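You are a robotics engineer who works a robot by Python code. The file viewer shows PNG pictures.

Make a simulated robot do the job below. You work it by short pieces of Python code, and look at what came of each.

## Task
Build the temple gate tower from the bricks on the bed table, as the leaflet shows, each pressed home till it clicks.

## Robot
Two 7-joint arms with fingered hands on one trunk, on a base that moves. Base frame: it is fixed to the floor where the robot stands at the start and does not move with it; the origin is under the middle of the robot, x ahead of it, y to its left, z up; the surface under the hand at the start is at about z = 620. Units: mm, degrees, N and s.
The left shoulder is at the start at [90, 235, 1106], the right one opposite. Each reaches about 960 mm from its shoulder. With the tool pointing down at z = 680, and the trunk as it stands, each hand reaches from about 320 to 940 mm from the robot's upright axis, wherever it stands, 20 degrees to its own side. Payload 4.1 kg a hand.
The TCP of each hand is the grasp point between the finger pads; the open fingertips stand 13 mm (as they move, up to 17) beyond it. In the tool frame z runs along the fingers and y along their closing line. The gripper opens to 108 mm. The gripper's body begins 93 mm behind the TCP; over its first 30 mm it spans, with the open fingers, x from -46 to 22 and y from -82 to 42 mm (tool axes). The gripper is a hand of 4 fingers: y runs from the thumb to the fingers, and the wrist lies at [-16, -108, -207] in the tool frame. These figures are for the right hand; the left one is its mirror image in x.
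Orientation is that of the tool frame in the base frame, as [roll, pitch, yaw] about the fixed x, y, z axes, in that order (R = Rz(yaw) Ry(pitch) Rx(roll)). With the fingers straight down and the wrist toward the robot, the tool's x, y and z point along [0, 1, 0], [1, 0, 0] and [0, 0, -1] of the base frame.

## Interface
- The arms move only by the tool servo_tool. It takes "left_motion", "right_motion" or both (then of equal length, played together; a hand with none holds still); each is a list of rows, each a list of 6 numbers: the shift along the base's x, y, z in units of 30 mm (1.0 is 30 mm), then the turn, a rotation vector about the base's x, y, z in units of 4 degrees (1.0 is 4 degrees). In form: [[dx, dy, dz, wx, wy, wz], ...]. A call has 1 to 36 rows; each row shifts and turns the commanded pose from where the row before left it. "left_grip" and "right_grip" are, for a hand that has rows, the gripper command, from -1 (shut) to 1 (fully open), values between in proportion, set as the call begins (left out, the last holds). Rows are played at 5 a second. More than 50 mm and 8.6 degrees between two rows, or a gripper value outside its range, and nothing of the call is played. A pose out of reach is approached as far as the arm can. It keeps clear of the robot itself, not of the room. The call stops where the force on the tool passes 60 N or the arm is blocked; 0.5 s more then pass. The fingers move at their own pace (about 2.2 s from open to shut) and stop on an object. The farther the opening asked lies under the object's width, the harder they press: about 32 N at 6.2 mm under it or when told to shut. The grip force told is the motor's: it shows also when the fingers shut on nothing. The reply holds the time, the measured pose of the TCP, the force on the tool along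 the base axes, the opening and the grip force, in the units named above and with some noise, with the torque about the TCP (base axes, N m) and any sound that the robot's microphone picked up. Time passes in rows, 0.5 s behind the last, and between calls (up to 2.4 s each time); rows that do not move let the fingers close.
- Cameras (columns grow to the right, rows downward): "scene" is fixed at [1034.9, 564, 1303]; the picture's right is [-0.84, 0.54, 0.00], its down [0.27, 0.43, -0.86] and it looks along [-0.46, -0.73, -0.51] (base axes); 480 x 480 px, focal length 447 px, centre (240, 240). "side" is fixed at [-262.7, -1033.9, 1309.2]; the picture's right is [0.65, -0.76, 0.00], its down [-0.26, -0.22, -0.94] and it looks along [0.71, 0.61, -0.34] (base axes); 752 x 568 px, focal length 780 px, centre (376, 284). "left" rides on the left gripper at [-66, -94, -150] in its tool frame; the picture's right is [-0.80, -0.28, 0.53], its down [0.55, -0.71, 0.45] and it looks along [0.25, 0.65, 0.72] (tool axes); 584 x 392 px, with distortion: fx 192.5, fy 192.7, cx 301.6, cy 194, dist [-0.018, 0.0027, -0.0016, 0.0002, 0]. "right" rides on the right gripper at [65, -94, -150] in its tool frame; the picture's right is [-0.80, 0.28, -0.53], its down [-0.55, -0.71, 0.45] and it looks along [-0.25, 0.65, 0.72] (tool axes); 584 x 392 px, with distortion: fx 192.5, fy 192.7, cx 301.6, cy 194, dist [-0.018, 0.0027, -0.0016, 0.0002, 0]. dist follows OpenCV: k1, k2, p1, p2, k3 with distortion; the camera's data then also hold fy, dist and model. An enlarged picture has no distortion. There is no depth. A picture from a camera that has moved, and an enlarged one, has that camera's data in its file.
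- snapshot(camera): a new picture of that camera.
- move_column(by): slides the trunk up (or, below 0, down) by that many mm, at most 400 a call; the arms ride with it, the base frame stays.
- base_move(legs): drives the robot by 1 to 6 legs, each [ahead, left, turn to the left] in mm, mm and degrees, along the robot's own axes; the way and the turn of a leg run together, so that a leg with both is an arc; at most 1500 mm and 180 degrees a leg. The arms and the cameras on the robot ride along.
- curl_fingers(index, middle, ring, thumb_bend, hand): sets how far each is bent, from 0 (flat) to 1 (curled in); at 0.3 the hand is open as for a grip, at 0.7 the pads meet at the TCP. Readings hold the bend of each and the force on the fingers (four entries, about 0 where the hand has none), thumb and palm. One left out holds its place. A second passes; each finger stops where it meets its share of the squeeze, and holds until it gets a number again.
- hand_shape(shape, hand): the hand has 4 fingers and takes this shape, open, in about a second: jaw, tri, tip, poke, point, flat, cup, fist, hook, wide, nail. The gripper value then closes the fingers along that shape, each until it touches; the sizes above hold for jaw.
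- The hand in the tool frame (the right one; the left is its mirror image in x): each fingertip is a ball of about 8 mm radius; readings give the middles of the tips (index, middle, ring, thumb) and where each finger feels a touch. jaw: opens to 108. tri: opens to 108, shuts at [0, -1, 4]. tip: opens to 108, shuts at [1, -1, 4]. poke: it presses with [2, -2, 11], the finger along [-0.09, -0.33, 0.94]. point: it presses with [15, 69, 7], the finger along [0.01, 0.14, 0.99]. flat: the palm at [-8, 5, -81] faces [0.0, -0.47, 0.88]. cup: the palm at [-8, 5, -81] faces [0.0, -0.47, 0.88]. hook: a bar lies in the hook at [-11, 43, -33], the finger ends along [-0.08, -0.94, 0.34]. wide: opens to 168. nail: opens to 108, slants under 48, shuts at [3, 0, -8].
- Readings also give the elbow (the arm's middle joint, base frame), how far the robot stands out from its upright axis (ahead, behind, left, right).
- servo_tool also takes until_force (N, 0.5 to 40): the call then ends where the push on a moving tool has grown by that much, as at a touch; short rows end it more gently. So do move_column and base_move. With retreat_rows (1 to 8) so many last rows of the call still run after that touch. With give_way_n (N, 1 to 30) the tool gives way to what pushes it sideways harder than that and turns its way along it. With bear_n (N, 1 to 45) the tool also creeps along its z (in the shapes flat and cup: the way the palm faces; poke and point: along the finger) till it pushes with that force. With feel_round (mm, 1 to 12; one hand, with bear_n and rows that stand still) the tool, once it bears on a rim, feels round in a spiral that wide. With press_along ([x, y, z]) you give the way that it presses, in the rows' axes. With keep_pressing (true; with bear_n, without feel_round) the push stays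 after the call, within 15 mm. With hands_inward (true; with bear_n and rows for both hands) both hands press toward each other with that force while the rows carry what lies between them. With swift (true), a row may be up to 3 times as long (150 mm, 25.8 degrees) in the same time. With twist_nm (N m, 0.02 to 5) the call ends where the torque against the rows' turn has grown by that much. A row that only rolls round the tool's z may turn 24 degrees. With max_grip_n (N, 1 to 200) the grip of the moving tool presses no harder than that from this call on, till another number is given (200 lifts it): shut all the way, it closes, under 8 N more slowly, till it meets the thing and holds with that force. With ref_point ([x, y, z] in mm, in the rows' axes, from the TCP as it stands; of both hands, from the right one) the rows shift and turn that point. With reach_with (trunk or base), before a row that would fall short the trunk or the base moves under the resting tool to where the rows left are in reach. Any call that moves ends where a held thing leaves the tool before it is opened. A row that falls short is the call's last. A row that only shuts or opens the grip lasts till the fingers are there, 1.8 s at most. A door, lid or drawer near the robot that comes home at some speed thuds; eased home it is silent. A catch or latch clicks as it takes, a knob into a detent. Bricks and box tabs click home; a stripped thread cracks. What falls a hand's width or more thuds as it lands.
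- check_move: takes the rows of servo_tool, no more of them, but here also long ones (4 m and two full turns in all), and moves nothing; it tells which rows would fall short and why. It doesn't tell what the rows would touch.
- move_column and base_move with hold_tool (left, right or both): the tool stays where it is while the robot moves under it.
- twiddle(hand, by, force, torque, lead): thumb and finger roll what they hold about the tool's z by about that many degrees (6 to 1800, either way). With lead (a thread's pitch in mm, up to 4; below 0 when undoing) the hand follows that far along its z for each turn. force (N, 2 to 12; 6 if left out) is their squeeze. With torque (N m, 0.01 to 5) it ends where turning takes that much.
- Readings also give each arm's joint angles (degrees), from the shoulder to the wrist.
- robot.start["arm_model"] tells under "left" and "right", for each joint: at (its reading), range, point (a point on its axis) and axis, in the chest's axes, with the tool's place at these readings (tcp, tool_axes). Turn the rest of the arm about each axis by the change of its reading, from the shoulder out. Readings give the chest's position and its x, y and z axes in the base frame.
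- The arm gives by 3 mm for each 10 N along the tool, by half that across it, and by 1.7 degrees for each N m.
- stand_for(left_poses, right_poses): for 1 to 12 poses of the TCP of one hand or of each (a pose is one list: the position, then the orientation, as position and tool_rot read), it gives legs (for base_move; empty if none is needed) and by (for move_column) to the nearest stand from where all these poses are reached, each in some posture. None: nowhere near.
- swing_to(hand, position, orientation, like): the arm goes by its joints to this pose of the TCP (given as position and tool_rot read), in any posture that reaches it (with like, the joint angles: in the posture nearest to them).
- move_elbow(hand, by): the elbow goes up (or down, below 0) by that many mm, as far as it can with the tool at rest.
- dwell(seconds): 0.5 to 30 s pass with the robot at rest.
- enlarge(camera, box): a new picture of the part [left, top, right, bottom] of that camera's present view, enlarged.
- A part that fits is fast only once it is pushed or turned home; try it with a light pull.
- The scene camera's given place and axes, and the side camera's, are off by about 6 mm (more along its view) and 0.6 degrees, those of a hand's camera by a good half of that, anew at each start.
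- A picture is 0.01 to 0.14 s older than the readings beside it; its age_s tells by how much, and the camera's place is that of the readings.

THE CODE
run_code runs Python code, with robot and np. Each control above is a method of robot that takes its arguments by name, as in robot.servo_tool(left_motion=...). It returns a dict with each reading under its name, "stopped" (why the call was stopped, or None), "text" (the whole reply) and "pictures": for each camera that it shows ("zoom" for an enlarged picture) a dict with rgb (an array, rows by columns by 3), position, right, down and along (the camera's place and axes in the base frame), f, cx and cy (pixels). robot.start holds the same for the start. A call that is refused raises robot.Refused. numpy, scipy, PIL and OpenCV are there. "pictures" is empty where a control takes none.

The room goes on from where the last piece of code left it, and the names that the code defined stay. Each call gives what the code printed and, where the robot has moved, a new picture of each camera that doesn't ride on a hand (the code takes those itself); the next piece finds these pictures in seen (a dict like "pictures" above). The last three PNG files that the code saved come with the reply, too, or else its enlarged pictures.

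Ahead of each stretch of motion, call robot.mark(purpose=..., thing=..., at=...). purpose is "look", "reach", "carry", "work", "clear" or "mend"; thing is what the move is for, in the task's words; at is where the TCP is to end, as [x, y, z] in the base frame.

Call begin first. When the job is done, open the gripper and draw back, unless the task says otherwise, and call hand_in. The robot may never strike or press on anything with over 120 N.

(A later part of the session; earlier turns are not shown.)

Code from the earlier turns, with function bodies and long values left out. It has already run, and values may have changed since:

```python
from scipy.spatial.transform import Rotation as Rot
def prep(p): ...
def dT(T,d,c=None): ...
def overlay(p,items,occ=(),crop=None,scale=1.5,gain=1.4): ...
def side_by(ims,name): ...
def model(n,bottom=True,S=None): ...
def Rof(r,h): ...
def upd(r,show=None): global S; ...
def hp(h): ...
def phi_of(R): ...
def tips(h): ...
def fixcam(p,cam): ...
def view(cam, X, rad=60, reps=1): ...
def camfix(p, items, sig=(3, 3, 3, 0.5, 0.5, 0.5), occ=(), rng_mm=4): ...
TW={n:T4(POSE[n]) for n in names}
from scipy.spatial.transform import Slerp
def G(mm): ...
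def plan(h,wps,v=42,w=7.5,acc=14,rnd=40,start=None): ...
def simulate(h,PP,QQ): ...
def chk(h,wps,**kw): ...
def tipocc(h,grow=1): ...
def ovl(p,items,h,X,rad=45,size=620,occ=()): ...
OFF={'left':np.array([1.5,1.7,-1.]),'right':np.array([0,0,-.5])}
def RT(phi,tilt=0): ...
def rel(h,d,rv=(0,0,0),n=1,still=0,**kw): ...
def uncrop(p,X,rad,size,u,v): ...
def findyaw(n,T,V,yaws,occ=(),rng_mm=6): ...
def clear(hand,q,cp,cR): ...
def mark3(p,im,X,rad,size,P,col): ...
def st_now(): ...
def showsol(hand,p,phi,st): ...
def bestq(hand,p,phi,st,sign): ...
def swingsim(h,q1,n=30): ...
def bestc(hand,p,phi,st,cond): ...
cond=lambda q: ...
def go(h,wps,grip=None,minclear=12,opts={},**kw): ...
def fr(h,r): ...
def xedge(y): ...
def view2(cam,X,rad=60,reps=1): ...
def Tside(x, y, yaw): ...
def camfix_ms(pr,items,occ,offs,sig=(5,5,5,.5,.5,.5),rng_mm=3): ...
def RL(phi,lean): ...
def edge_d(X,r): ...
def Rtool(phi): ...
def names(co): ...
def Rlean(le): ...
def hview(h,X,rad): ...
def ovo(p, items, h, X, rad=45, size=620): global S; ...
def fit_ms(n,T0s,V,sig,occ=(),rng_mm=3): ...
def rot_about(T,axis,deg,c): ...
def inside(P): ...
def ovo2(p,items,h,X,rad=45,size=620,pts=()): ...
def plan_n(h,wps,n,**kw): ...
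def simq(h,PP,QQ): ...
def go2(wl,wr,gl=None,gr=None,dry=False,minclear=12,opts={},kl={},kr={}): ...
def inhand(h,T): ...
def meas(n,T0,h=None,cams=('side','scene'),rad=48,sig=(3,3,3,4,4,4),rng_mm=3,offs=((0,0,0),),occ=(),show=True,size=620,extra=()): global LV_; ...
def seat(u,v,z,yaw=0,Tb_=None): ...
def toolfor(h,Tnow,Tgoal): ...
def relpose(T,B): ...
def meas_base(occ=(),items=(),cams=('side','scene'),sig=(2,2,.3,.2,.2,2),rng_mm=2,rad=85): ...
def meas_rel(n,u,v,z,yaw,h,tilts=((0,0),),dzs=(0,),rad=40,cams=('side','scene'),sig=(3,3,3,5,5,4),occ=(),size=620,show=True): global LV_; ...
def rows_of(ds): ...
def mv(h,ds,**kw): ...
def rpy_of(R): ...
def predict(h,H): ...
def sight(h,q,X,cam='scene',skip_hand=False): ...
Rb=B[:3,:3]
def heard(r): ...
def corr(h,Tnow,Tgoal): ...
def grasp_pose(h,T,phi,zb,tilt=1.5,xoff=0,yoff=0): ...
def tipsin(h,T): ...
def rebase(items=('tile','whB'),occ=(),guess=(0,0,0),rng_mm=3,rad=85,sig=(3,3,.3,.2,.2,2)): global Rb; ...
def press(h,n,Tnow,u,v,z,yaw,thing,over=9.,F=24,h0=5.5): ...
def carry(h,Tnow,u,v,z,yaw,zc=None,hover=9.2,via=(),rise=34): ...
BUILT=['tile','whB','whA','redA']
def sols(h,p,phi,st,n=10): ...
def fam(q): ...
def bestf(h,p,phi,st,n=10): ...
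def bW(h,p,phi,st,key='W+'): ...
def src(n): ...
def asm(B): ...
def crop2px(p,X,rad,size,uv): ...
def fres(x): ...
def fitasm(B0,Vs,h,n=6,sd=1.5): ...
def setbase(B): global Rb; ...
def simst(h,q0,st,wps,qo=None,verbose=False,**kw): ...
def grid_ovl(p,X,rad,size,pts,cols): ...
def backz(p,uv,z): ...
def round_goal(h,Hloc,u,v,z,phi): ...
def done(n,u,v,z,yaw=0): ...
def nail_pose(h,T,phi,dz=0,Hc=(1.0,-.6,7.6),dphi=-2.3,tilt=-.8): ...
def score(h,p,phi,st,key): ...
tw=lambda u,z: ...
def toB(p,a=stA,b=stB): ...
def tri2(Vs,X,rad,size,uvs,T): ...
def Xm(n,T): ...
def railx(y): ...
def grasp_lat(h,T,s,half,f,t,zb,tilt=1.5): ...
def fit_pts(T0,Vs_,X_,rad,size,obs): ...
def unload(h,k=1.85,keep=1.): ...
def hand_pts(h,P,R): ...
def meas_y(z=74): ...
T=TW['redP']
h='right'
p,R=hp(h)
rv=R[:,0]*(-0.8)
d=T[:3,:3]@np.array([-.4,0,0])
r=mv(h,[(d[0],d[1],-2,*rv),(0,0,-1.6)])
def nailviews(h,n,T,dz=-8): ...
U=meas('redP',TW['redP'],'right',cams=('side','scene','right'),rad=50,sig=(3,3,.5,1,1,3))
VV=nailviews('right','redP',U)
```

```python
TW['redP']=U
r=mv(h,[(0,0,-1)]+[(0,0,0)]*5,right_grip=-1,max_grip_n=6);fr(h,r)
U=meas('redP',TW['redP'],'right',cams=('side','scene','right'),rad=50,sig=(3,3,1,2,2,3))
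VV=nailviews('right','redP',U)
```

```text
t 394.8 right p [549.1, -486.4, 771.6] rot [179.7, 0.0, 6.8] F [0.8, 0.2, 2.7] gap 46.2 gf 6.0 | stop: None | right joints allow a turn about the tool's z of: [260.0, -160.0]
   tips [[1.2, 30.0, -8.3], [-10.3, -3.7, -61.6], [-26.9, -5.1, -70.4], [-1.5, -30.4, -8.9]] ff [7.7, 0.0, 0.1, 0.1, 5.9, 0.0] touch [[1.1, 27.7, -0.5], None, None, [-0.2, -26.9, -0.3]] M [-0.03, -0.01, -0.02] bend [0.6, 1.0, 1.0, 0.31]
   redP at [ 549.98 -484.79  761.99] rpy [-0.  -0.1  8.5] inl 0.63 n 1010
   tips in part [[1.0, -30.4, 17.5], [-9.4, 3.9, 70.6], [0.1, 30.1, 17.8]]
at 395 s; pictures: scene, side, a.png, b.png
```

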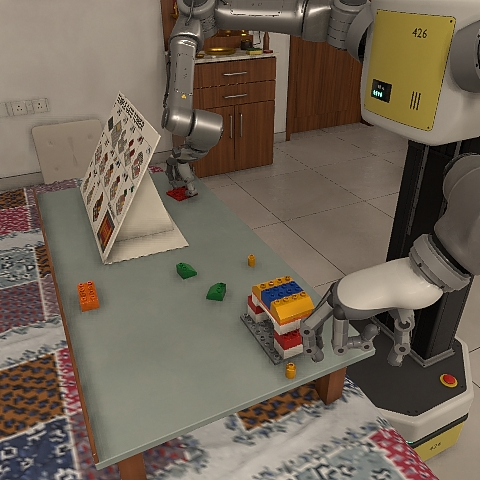

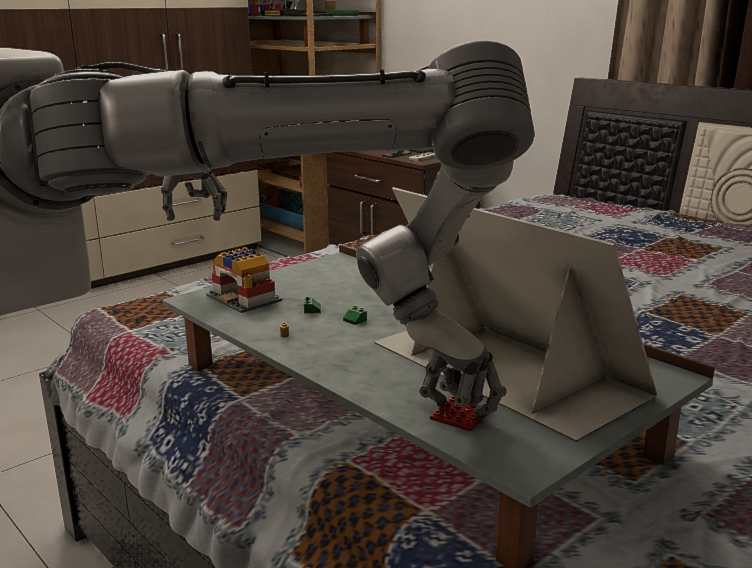

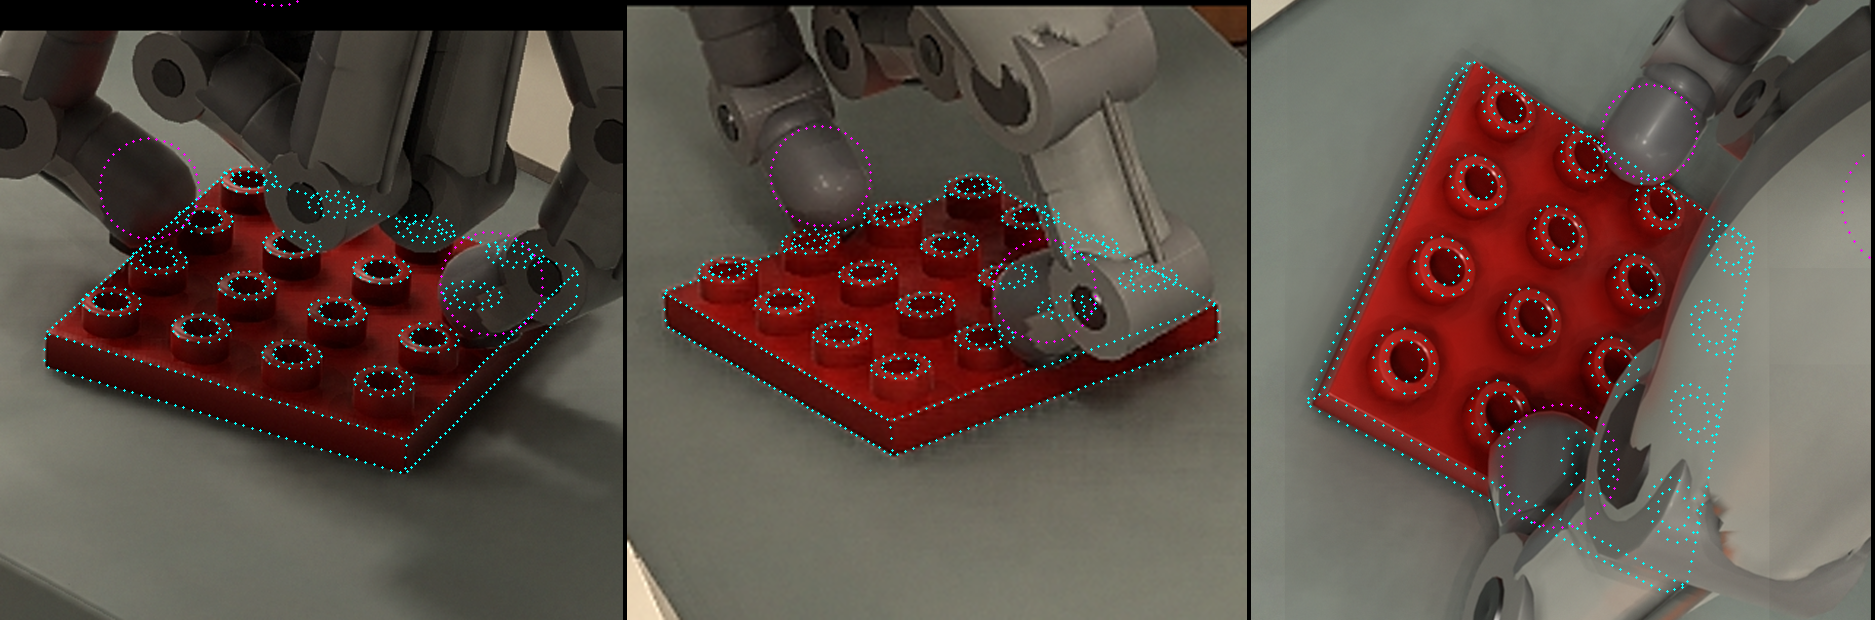

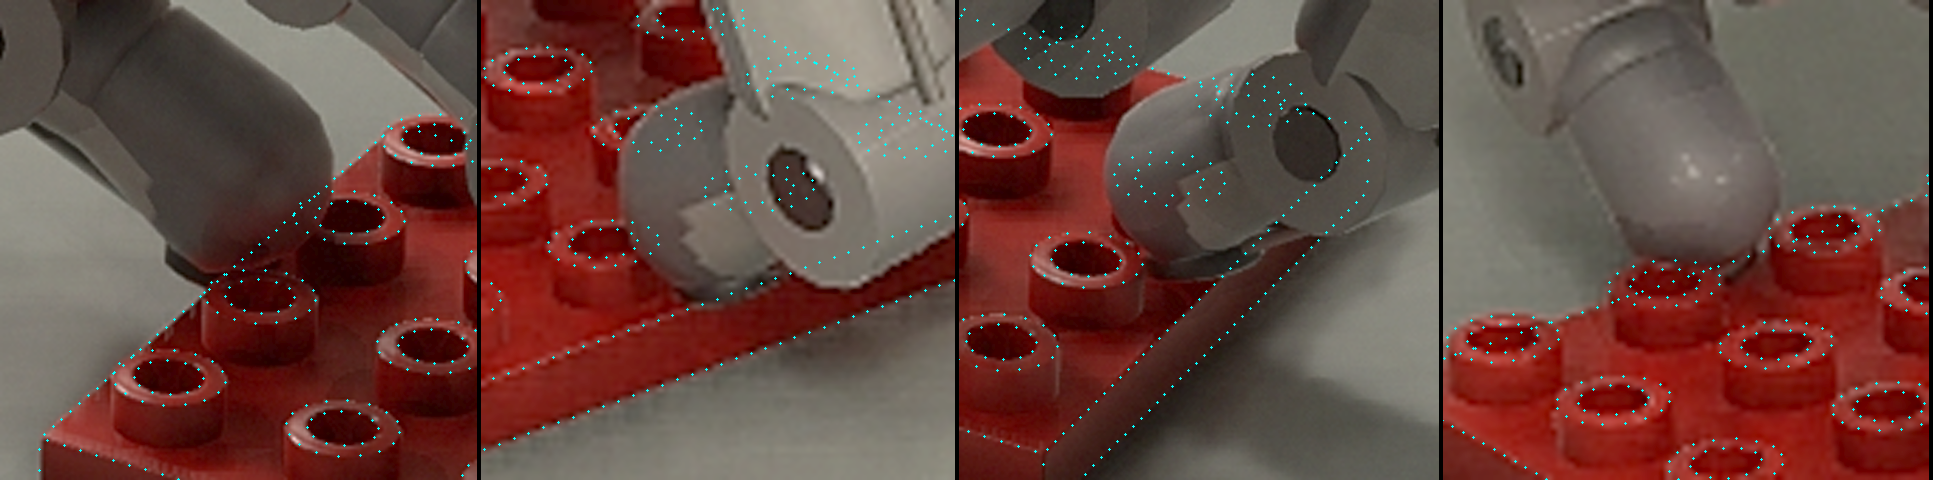

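```python
robot.mark(purpose='carry',thing='red 4x4 plate',at=[float(a) for a in hp(h)[0]+[0,0,18]])
r=mv(h,[(0,0,4),(0,0,7),(0,0,7)]);fr(h,r)
T1=U.copy();T1[2,3]+=15.5
U=meas('redP',T1,'right',cams=('side','scene','right'),rad=50,sig=(3,3,3,4,4,3),offs=((0,0,0),(0,0,-15.5),(0,0,-3)))
```

```text
t 395.8 right p [548.5, -486.7, 788.8] rot [179.7, 0.1, 6.9] F [-0.6, 0.1, 0.4] gap 46.3 gf 5.4 | stop: None | right joints allow a turn about the tool's z of: [260.0, -150.0]
   tips [[1.2, 30.0, -8.3], [-10.3, -3.1, -63.0], [-26.7, -5.1, -70.9], [-1.5, -30.4, -8.9]] ff [7.4, 0.0, 0.0, 0.0, 5.5, 0.0] touch [[0.9, 27.2, 0.9], None, None, [-0.6, -26.6, -0.2]] M [0.03, -0.03, 0.01] bend [0.6, 1.0, 1.0, 0.31]
   redP at [ 550.01 -485.41  778.75] rpy [0.5 0.2 8.7] inl 0.60 n 1030
   tips in part [[0.3, -29.8, 18.1], [-10.3, 4.3, 72.4], [-0.5, 30.6, 18.0]]
at 396 s; pictures: scene, side, a.png
```

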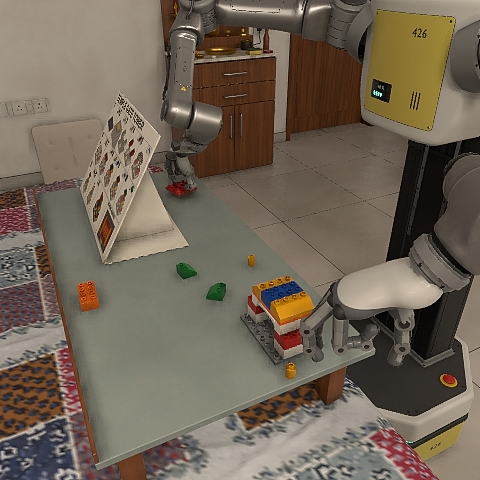

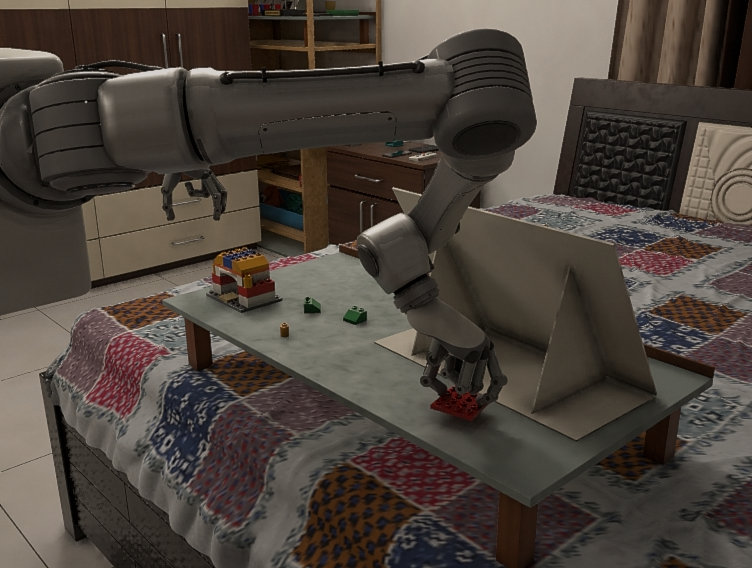

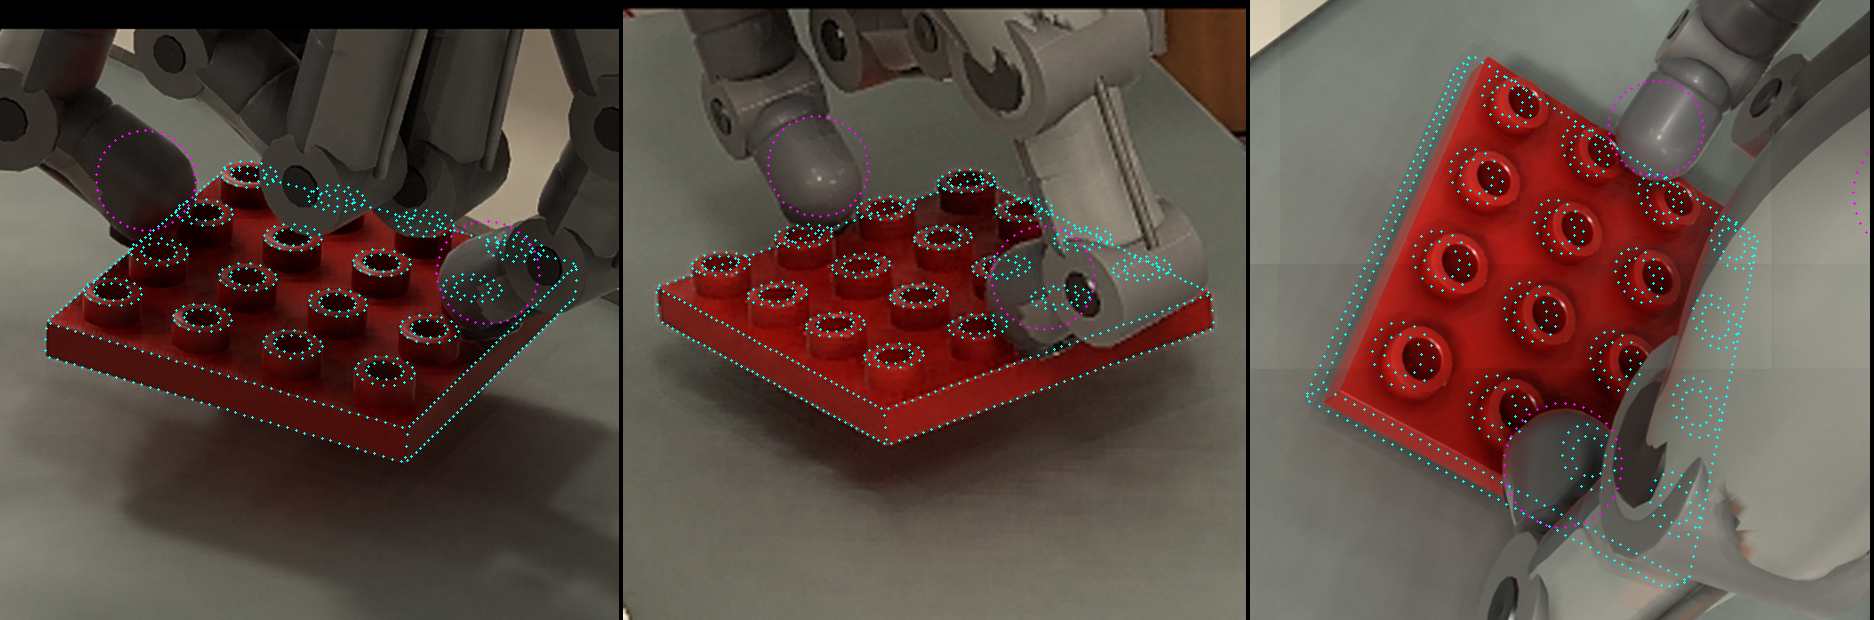

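```python
Vs=rebase(items=tuple(BUILT));setbase(TW['base'])
X=seat(0,0,60)[:3,3]
side_by([ovl(p_,[(n,TW[n]) for n in ('yelA','yelB','blue','orA','orB','r3','r4')],None,X,85,800) for p_ in Vs],'a.png')
h='right'
Pg,Rg=toolfor(h,U,seat(0,0,89.6+10,0));print(Pg,rpy_of(Rg),phi_of(Rg))
p0,R0=hp(h)
Rm=Slerp([0,1],Rot.from_matrix([R0,Rg]))(.45).as_matrix()
wps=[(p0+[0,10,25],None),([575,-250,862],Rm),(Pg+[-8,-75,20],Rg),(Pg+[0,0,16],Rg),(Pg,Rg)]
rows,PP,QQ=plan(h,wps,v=30,w=5,acc=7,rnd=40);print(len(rows),simulate(h,PP,QQ));print(PP[-10:].round())
print(robot.check_move(right_motion=rows[:36].tolist())['text'][:200])
```

```text
base [658.71 111.5  762.07  82.86] d [-0.75  0.28  0.02  0.03  0.05 -0.12] inl 0.61 n 4901
[657.05 110.26 871.7 ] [179.25622137293698, -0.1530956021559856, 81.0929548021308] -8.909032700245536
26 {'clear': 44, 'margin': 21, 'ok': True, 'other': 80, 'q': array([ 101.,   -2.,  -93.,   65., -116.,   73.,  -81.])}
[[621. -73. 880.]
 [628. -45. 883.]
 [636. -17. 886.]
 [643.  12. 889.]
 [649.  40. 890.]
 [653.  69. 890.]
 [655.  94. 889.]
 [657. 109. 885.]
 [657. 110. 876.]
 [657. 110. 872.]]
every row is in reach
right fingertips at the last pose, as now bent (base frame): [[687.0, 107.0, 879.0], [652.0, 101.0, 934.0], [648.0, 85.0, 942.0], [626.0, 114.0, 880.0]]
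at 396 s; pictures: scene, side, a.png
```

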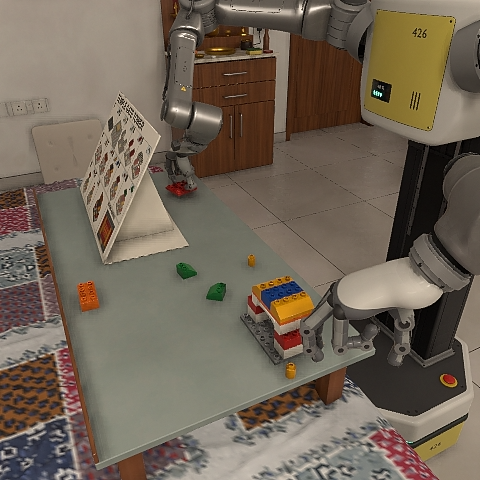

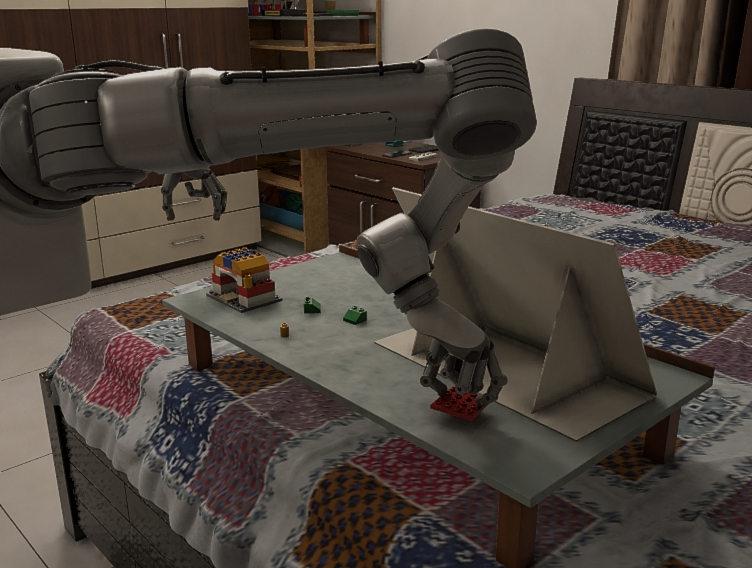

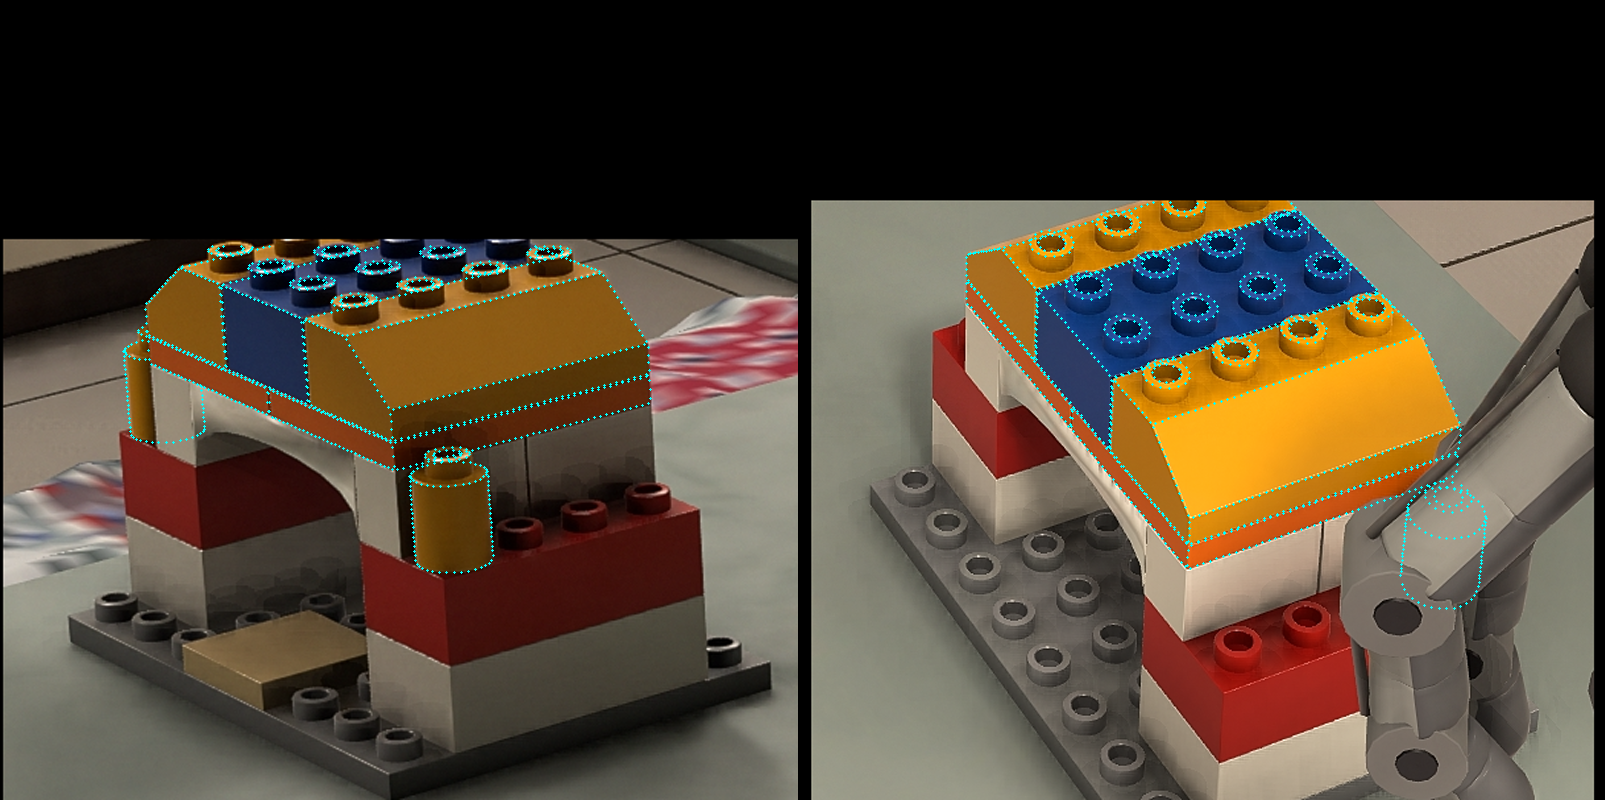

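```python
robot.mark(purpose='carry',thing='red 4x4 plate',at=[float(a) for a in Pg])
r=go(h,wps,v=30,w=5,acc=7,rnd=40);fr(h,r)
U=meas_rel('redP',0,0,99.6,0,h,tilts=((0,0),),dzs=(0,-2,2),rad=52,cams=('side','scene','right'));tipsin(h,U)
```

```text
t 402.1 right p [657.4, 110.7, 871.8] rot [179.5, -0.4, 81.0] F [0.4, 0.0, -0.2] gap 46.2 gf 6.0 | stop: None | right joints allow a turn about the tool's z of: [40.0, -70.0]
   err [-0.35 -0.44 -0.1 ] q [99.0, -1.7, -90.0, 66.4, -118.7, 75.1, -81.6] clear 141 sim 44
   tips [[1.2, 30.0, -8.3], [-10.3, -3.1, -63.0], [-26.7, -5.1, -70.9], [-1.5, -30.4, -8.9]] ff [8.1, 0.0, 0.0, 0.1, 5.2, 0.0] touch [[-0.3, 27.0, -0.2], None, None, [-1.2, -26.4, 0.0]] M [0.01, 0.01, -0.03] bend [0.6, 1.0, 1.0, 0.31]
   redP off seat (u,v,z,rx,ry,rz) [-0.54 -2.76  0.11  0.27  0.64  0.04] inl 0.64 n 1117
   tips in part [[1.0, -27.3, 18.2], [-10.4, 6.9, 72.2], [0.3, 33.1, 17.9]]
at 402 s; pictures: scene, side, a.png
```

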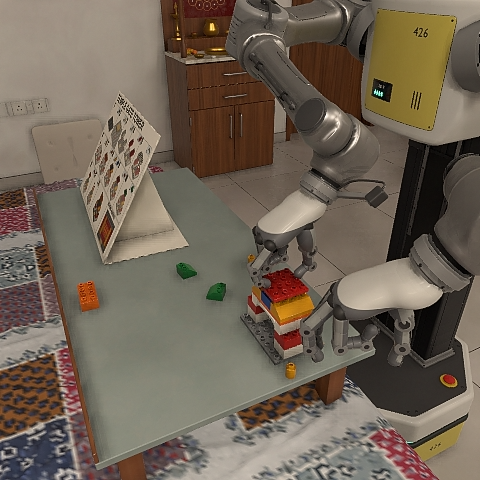

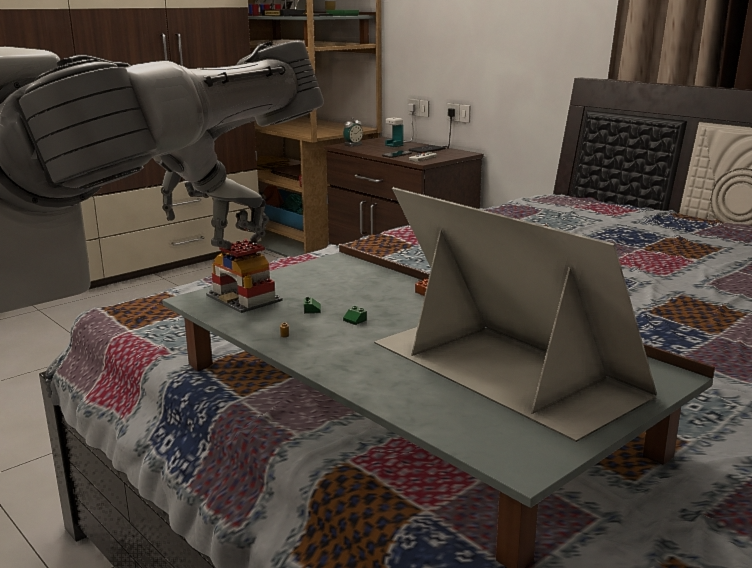

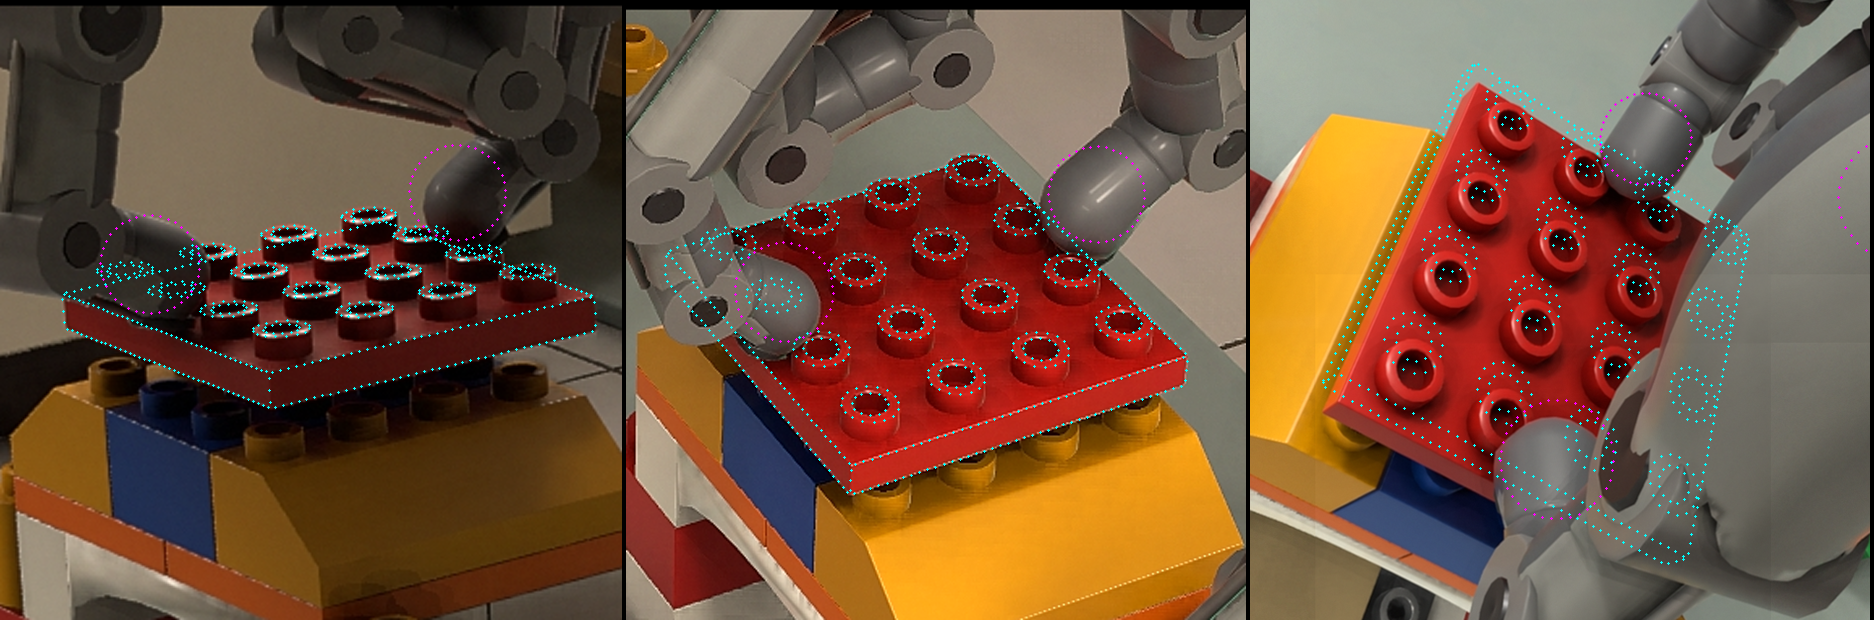

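```python
h='right'
c_=corr(h,U,seat(0,0,89.6+7,0));print(c_)
robot.mark(purpose='carry',thing='red 4x4 plate',at=[float(a) for a in hp(h)[0]+c_[:3]+[0,0,-3.5]])
r=mv(h,[c_,(0,0,-1.5),(0,0,-1.5),(0,0,-1.5),(0,0,-1.5)],until_force=6);fr(h,r);print(heard(r))
U=meas_rel('redP',0,0,93.3,0,h,tilts=((0,0),),dzs=(0,),rad=52,cams=('side','scene','right'));tipsin(h,U)
```

```text
[-2.73  0.78 -3.11  0.6  -0.35 -0.04]
t 403.3 right p [654.4, 111.2, 864.4] rot [179.3, -0.9, 81.0] F [-0.1, -1.8, 3.3] gap 46.2 gf 5.7 | stop: None | right joints allow a turn about the tool's z of: [40.0, -70.0]
   tips [[1.2, 30.0, -8.3], [-10.3, -3.1, -63.0], [-26.7, -5.1, -70.9], [-1.5, -30.4, -8.9]] ff [10.0, 0.0, 0.1, 0.0, 6.4, 0.0] touch [[0.0, 26.2, -0.7], None, None, [0.1, -27.7, -1.0]] M [0.0, 0.0, 0.01] bend [0.6, 1.0, 1.0, 0.31]
[]
   redP off seat (u,v,z,rx,ry,rz) [-0.3  -0.2  -0.2   0.07  0.2   0.05] inl 0.69 n 1120
   tips in part [[1.0, -26.9, 17.4], [-10.4, 7.3, 71.4], [0.3, 33.6, 17.1]]
at 403 s; pictures: scene, side, a.png
```

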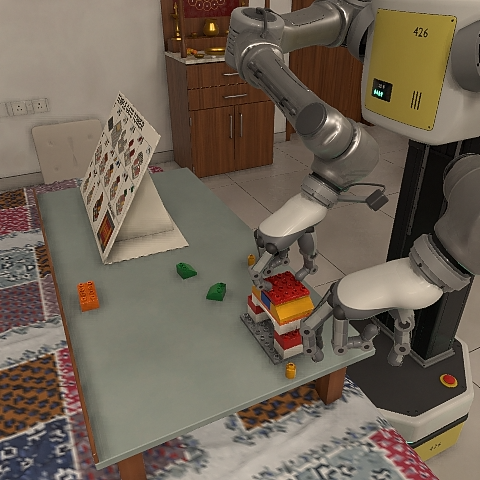

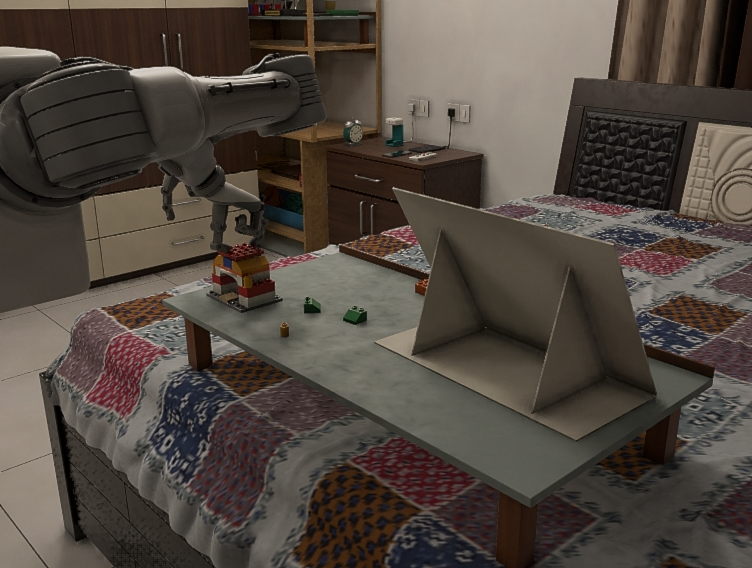

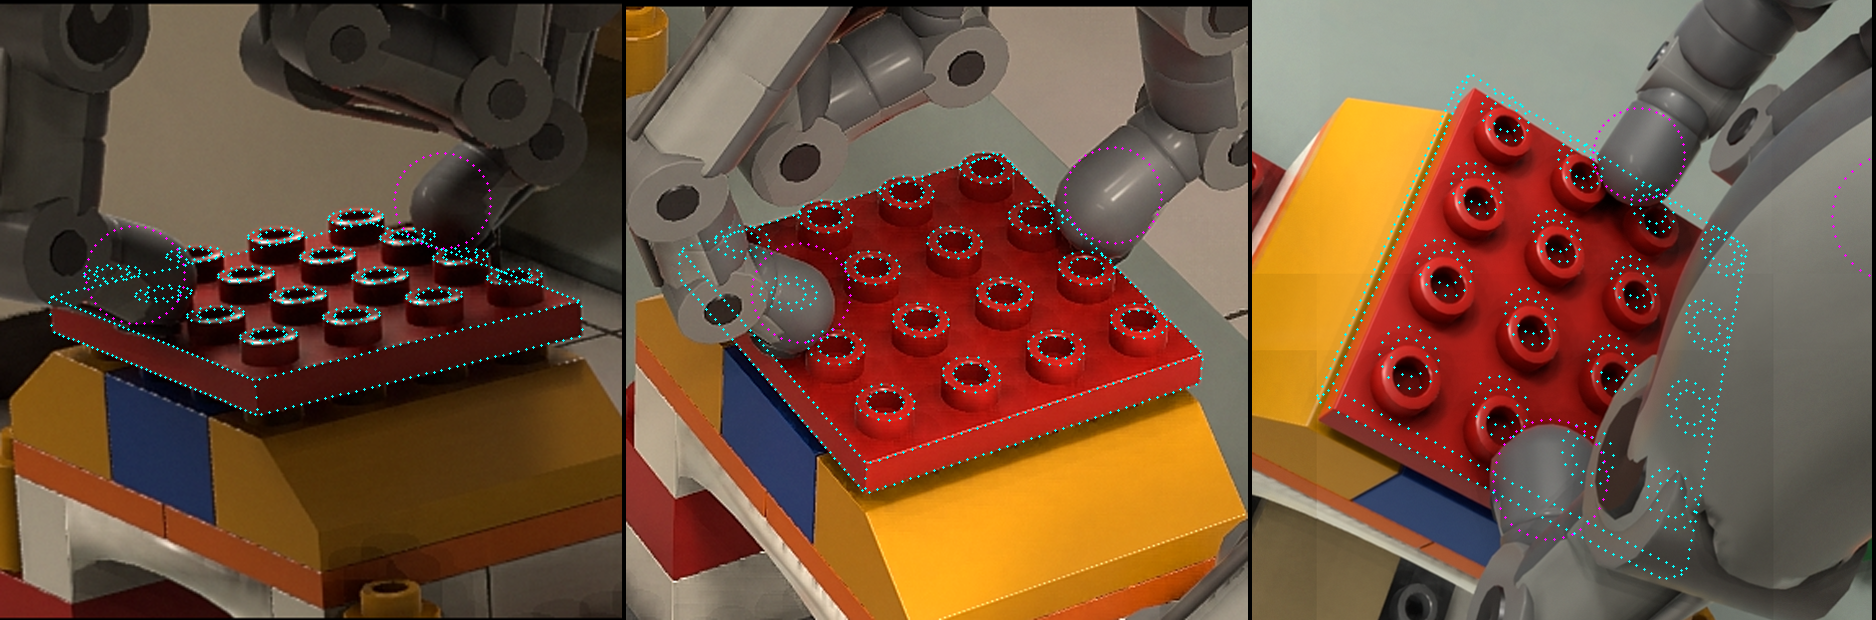

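```python
h='right'
d=Rb@np.array([5.5,0,0])
robot.mark(purpose='work',thing='red 4x4 plate',at=[float(a) for a in hp(h)[0]+d+[0,0,9]])
r=mv(h,[(0,0,1),(0,0,0),(0,0,0),(0,0,4),(0,0,5.5)],right_grip=G(50.5),max_grip_n=200);fr(h,r)
U=meas_rel('redP',0,0,93.3,0,h,tilts=((0,0),),dzs=(0,5,9),rad=52,cams=('side','scene','right'));tipsin(h,U)
```

```text
t 404.8 right p [655.1, 111.1, 871.9] rot [179.3, -0.9, 81.0] F [-0.1, 0.5, 0.0] gap 50.2 gf 0.1 | stop: None | right joints allow a turn about the tool's z of: [50.0, -70.0]
   tips [[-0.1, 32.1, -6.1], [-9.5, -4.5, -57.2], [-27.2, -6.4, -64.7], [-2.1, -33.9, -7.6]] ff [0.1, 0.0, 0.1, 0.0, 0.1, 0.0] touch None M [-0.03, 0.04, -0.02] bend [0.57, 0.97, 0.99, 0.31]
   redP off seat (u,v,z,rx,ry,rz) [-0.32 -0.19 -0.27 -0.21  0.18  0.03] inl 0.74 n 1246
   tips in part [[-0.4, -29.8, 22.6], [-9.5, 7.6, 73.2], [-0.2, 36.3, 23.5]]
at 405 s; pictures: scene, side, a.png
```

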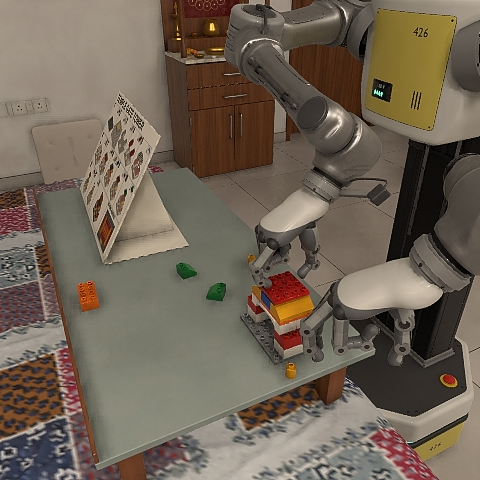

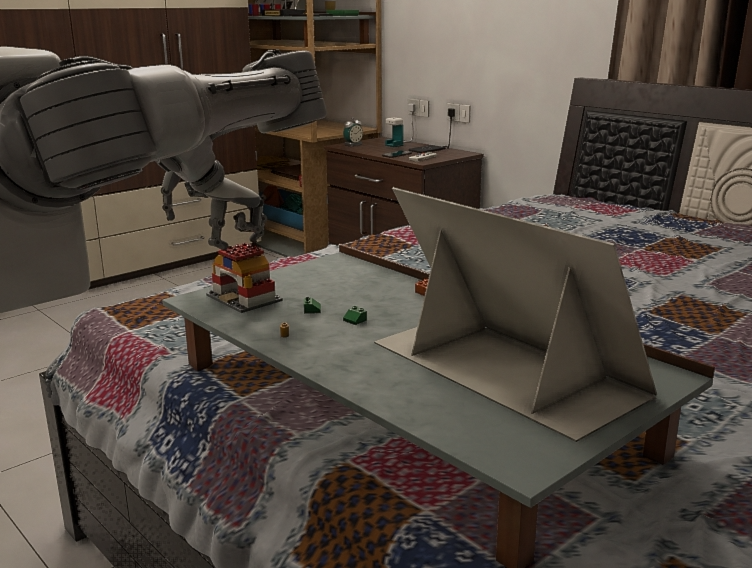

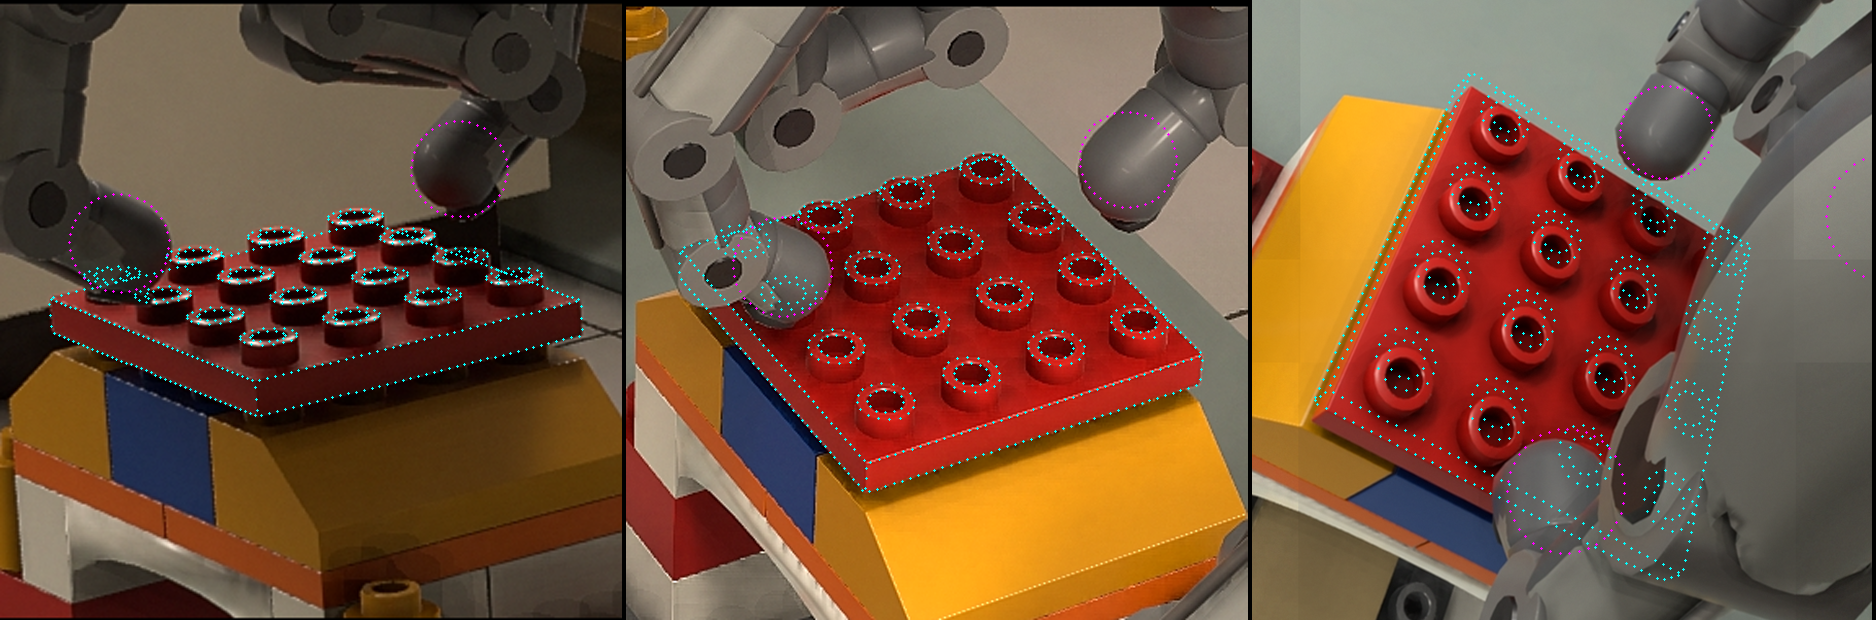

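```python
r=mv(h,[(0,0,3.5),(0,0,0),tuple(d/2),tuple(d/2)]+[(0,0,0)]*5,right_grip=G(3));fr(h,r)
tipsin(h,U)
X=U[:3,3]+[0,0,14]
Vs=[view2(c_,X,36) for c_ in('side','scene')]+[hview('right',X,36)]
side_by([(255*(ovo(p_,[],'right',X,32,640)/255.)**.75).astype(np.uint8) for p_ in Vs],'a.png')
```

```text
t 407.1 right p [655.7, 117.7, 876.6] rot [179.3, -0.9, 81.0] F [-0.3, 0.9, -0.2] gap 4.1 gf 0.1 | stop: None | right joints allow a turn about the tool's z of: [40.0, -70.0]
   tips [[3.5, 6.7, -8.0], [-8.9, -4.9, -51.6], [-27.2, -8.2, -59.8], [1.6, -8.6, -9.5]] ff [0.0, 0.0, 0.0, 0.1, 0.0, 0.0] touch None M [-0.02, 0.01, -0.02] bend [0.74, 0.93, 0.95, 0.31]
   tips in part [[10.6, -4.3, 29.1], [-2.2, 8.1, 72.3], [9.2, 11.1, 30.4]]
at 407 s; pictures: scene, side, a.png
```

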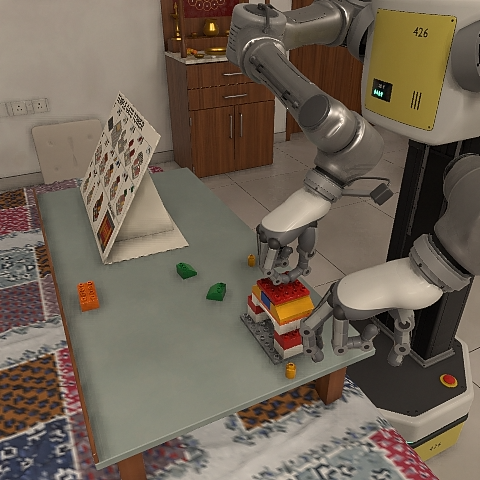

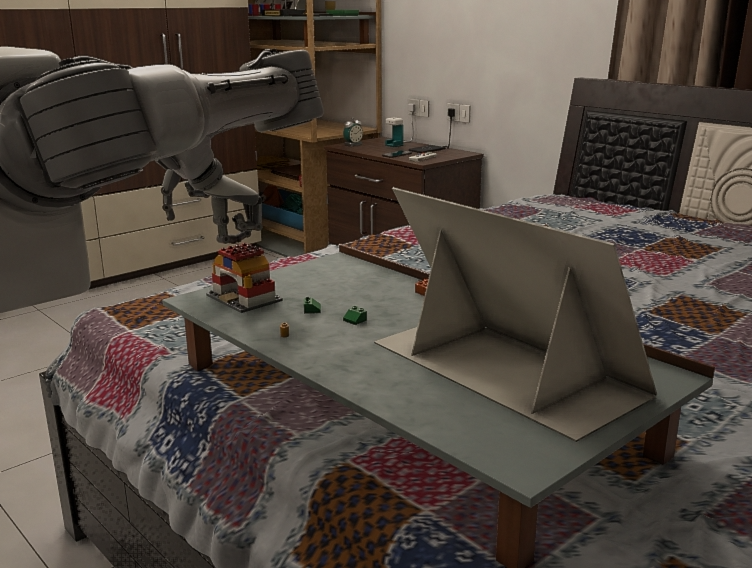

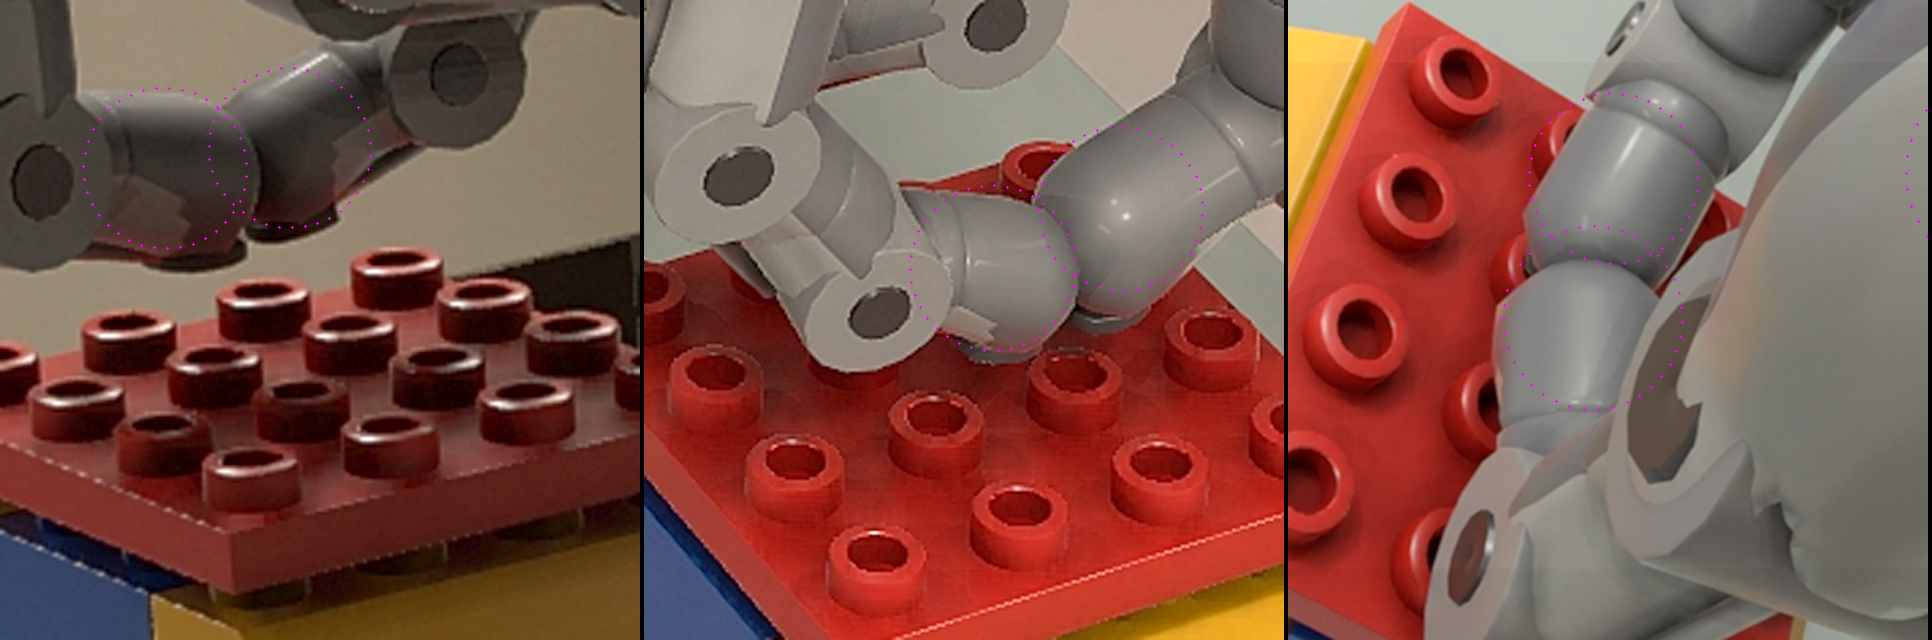

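```python
a=tri2(Vs[:2],X,32,640,[((177,170),(472,222)),((288,152),(360,274)),((205,262),(464,322)),((292,232),(358,352))],U)
```

```text
[10.   9.7 29.7] res 0.39
   [11.2 -3.9 28.6] res 0.51
   [11.5  7.4 19.3] res 1.35
   [12.2 -4.2 19.9] res 0.55
at 407 s; pictures: none, as the robot has not moved
```

```python
d=Rb@np.array([-3.6,-2.3,0])
robot.mark(purpose='work',thing='red 4x4 plate',at=[float(a) for a in hp(h)[0]+d+[0,0,-12.5]])
r=mv(h,[(d[0],d[1],-3),(0,0,-4),(0,0,-5),(0,0,-5),(0,0,-5),(0,0,-5),(0,0,-5)],until_force=40);fr(h,r);print(heard(r))
U=meas_rel('redP',0,0,89.6,0,h,tilts=((0,0),),dzs=(0,2,3.5),rad=52,cams=('side','scene','right'));tipsin(h,U)
```

```text
t 409.4 right p [659.3, 113.2, 861.5] rot [179.4, -1.0, 81.1] F [1.0, 1.9, 9.0] gap 4.9 gf 29.1 | stop: stopped in row 7 (right hand): the force on the tool changed by as much as was asked; the commanded pose now lies on the row's line, as far along as the tool got | right joints allow a turn about the tool's z of: [40.0, -70.0] stopped in row 7 (right hand): the force on the tool changed by as much as was asked; the commanded pose now lies on the row's line, as far along as the tool got
   tips [[4.4, 3.6, -11.2], [-8.6, -2.1, -62.7], [-26.8, -5.4, -70.0], [3.3, -5.0, -12.1]] ff [0.0, 0.1, 0.0, 0.1, 0.0, 0.1] touch None M [0.05, 0.02, 0.01] bend [0.75, 1.0, 1.0, 0.31]
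[]
   redP off seat (u,v,z,rx,ry,rz) [ 0.95 -0.98  2.13 -0.25  1.71 -0.01] inl 0.43 n 899
   tips in part [[5.8, -4.5, 18.6], [-9.4, 1.9, 69.4], [5.0, 4.1, 19.4]]
at 409 s; pictures: scene, side, a.png
```

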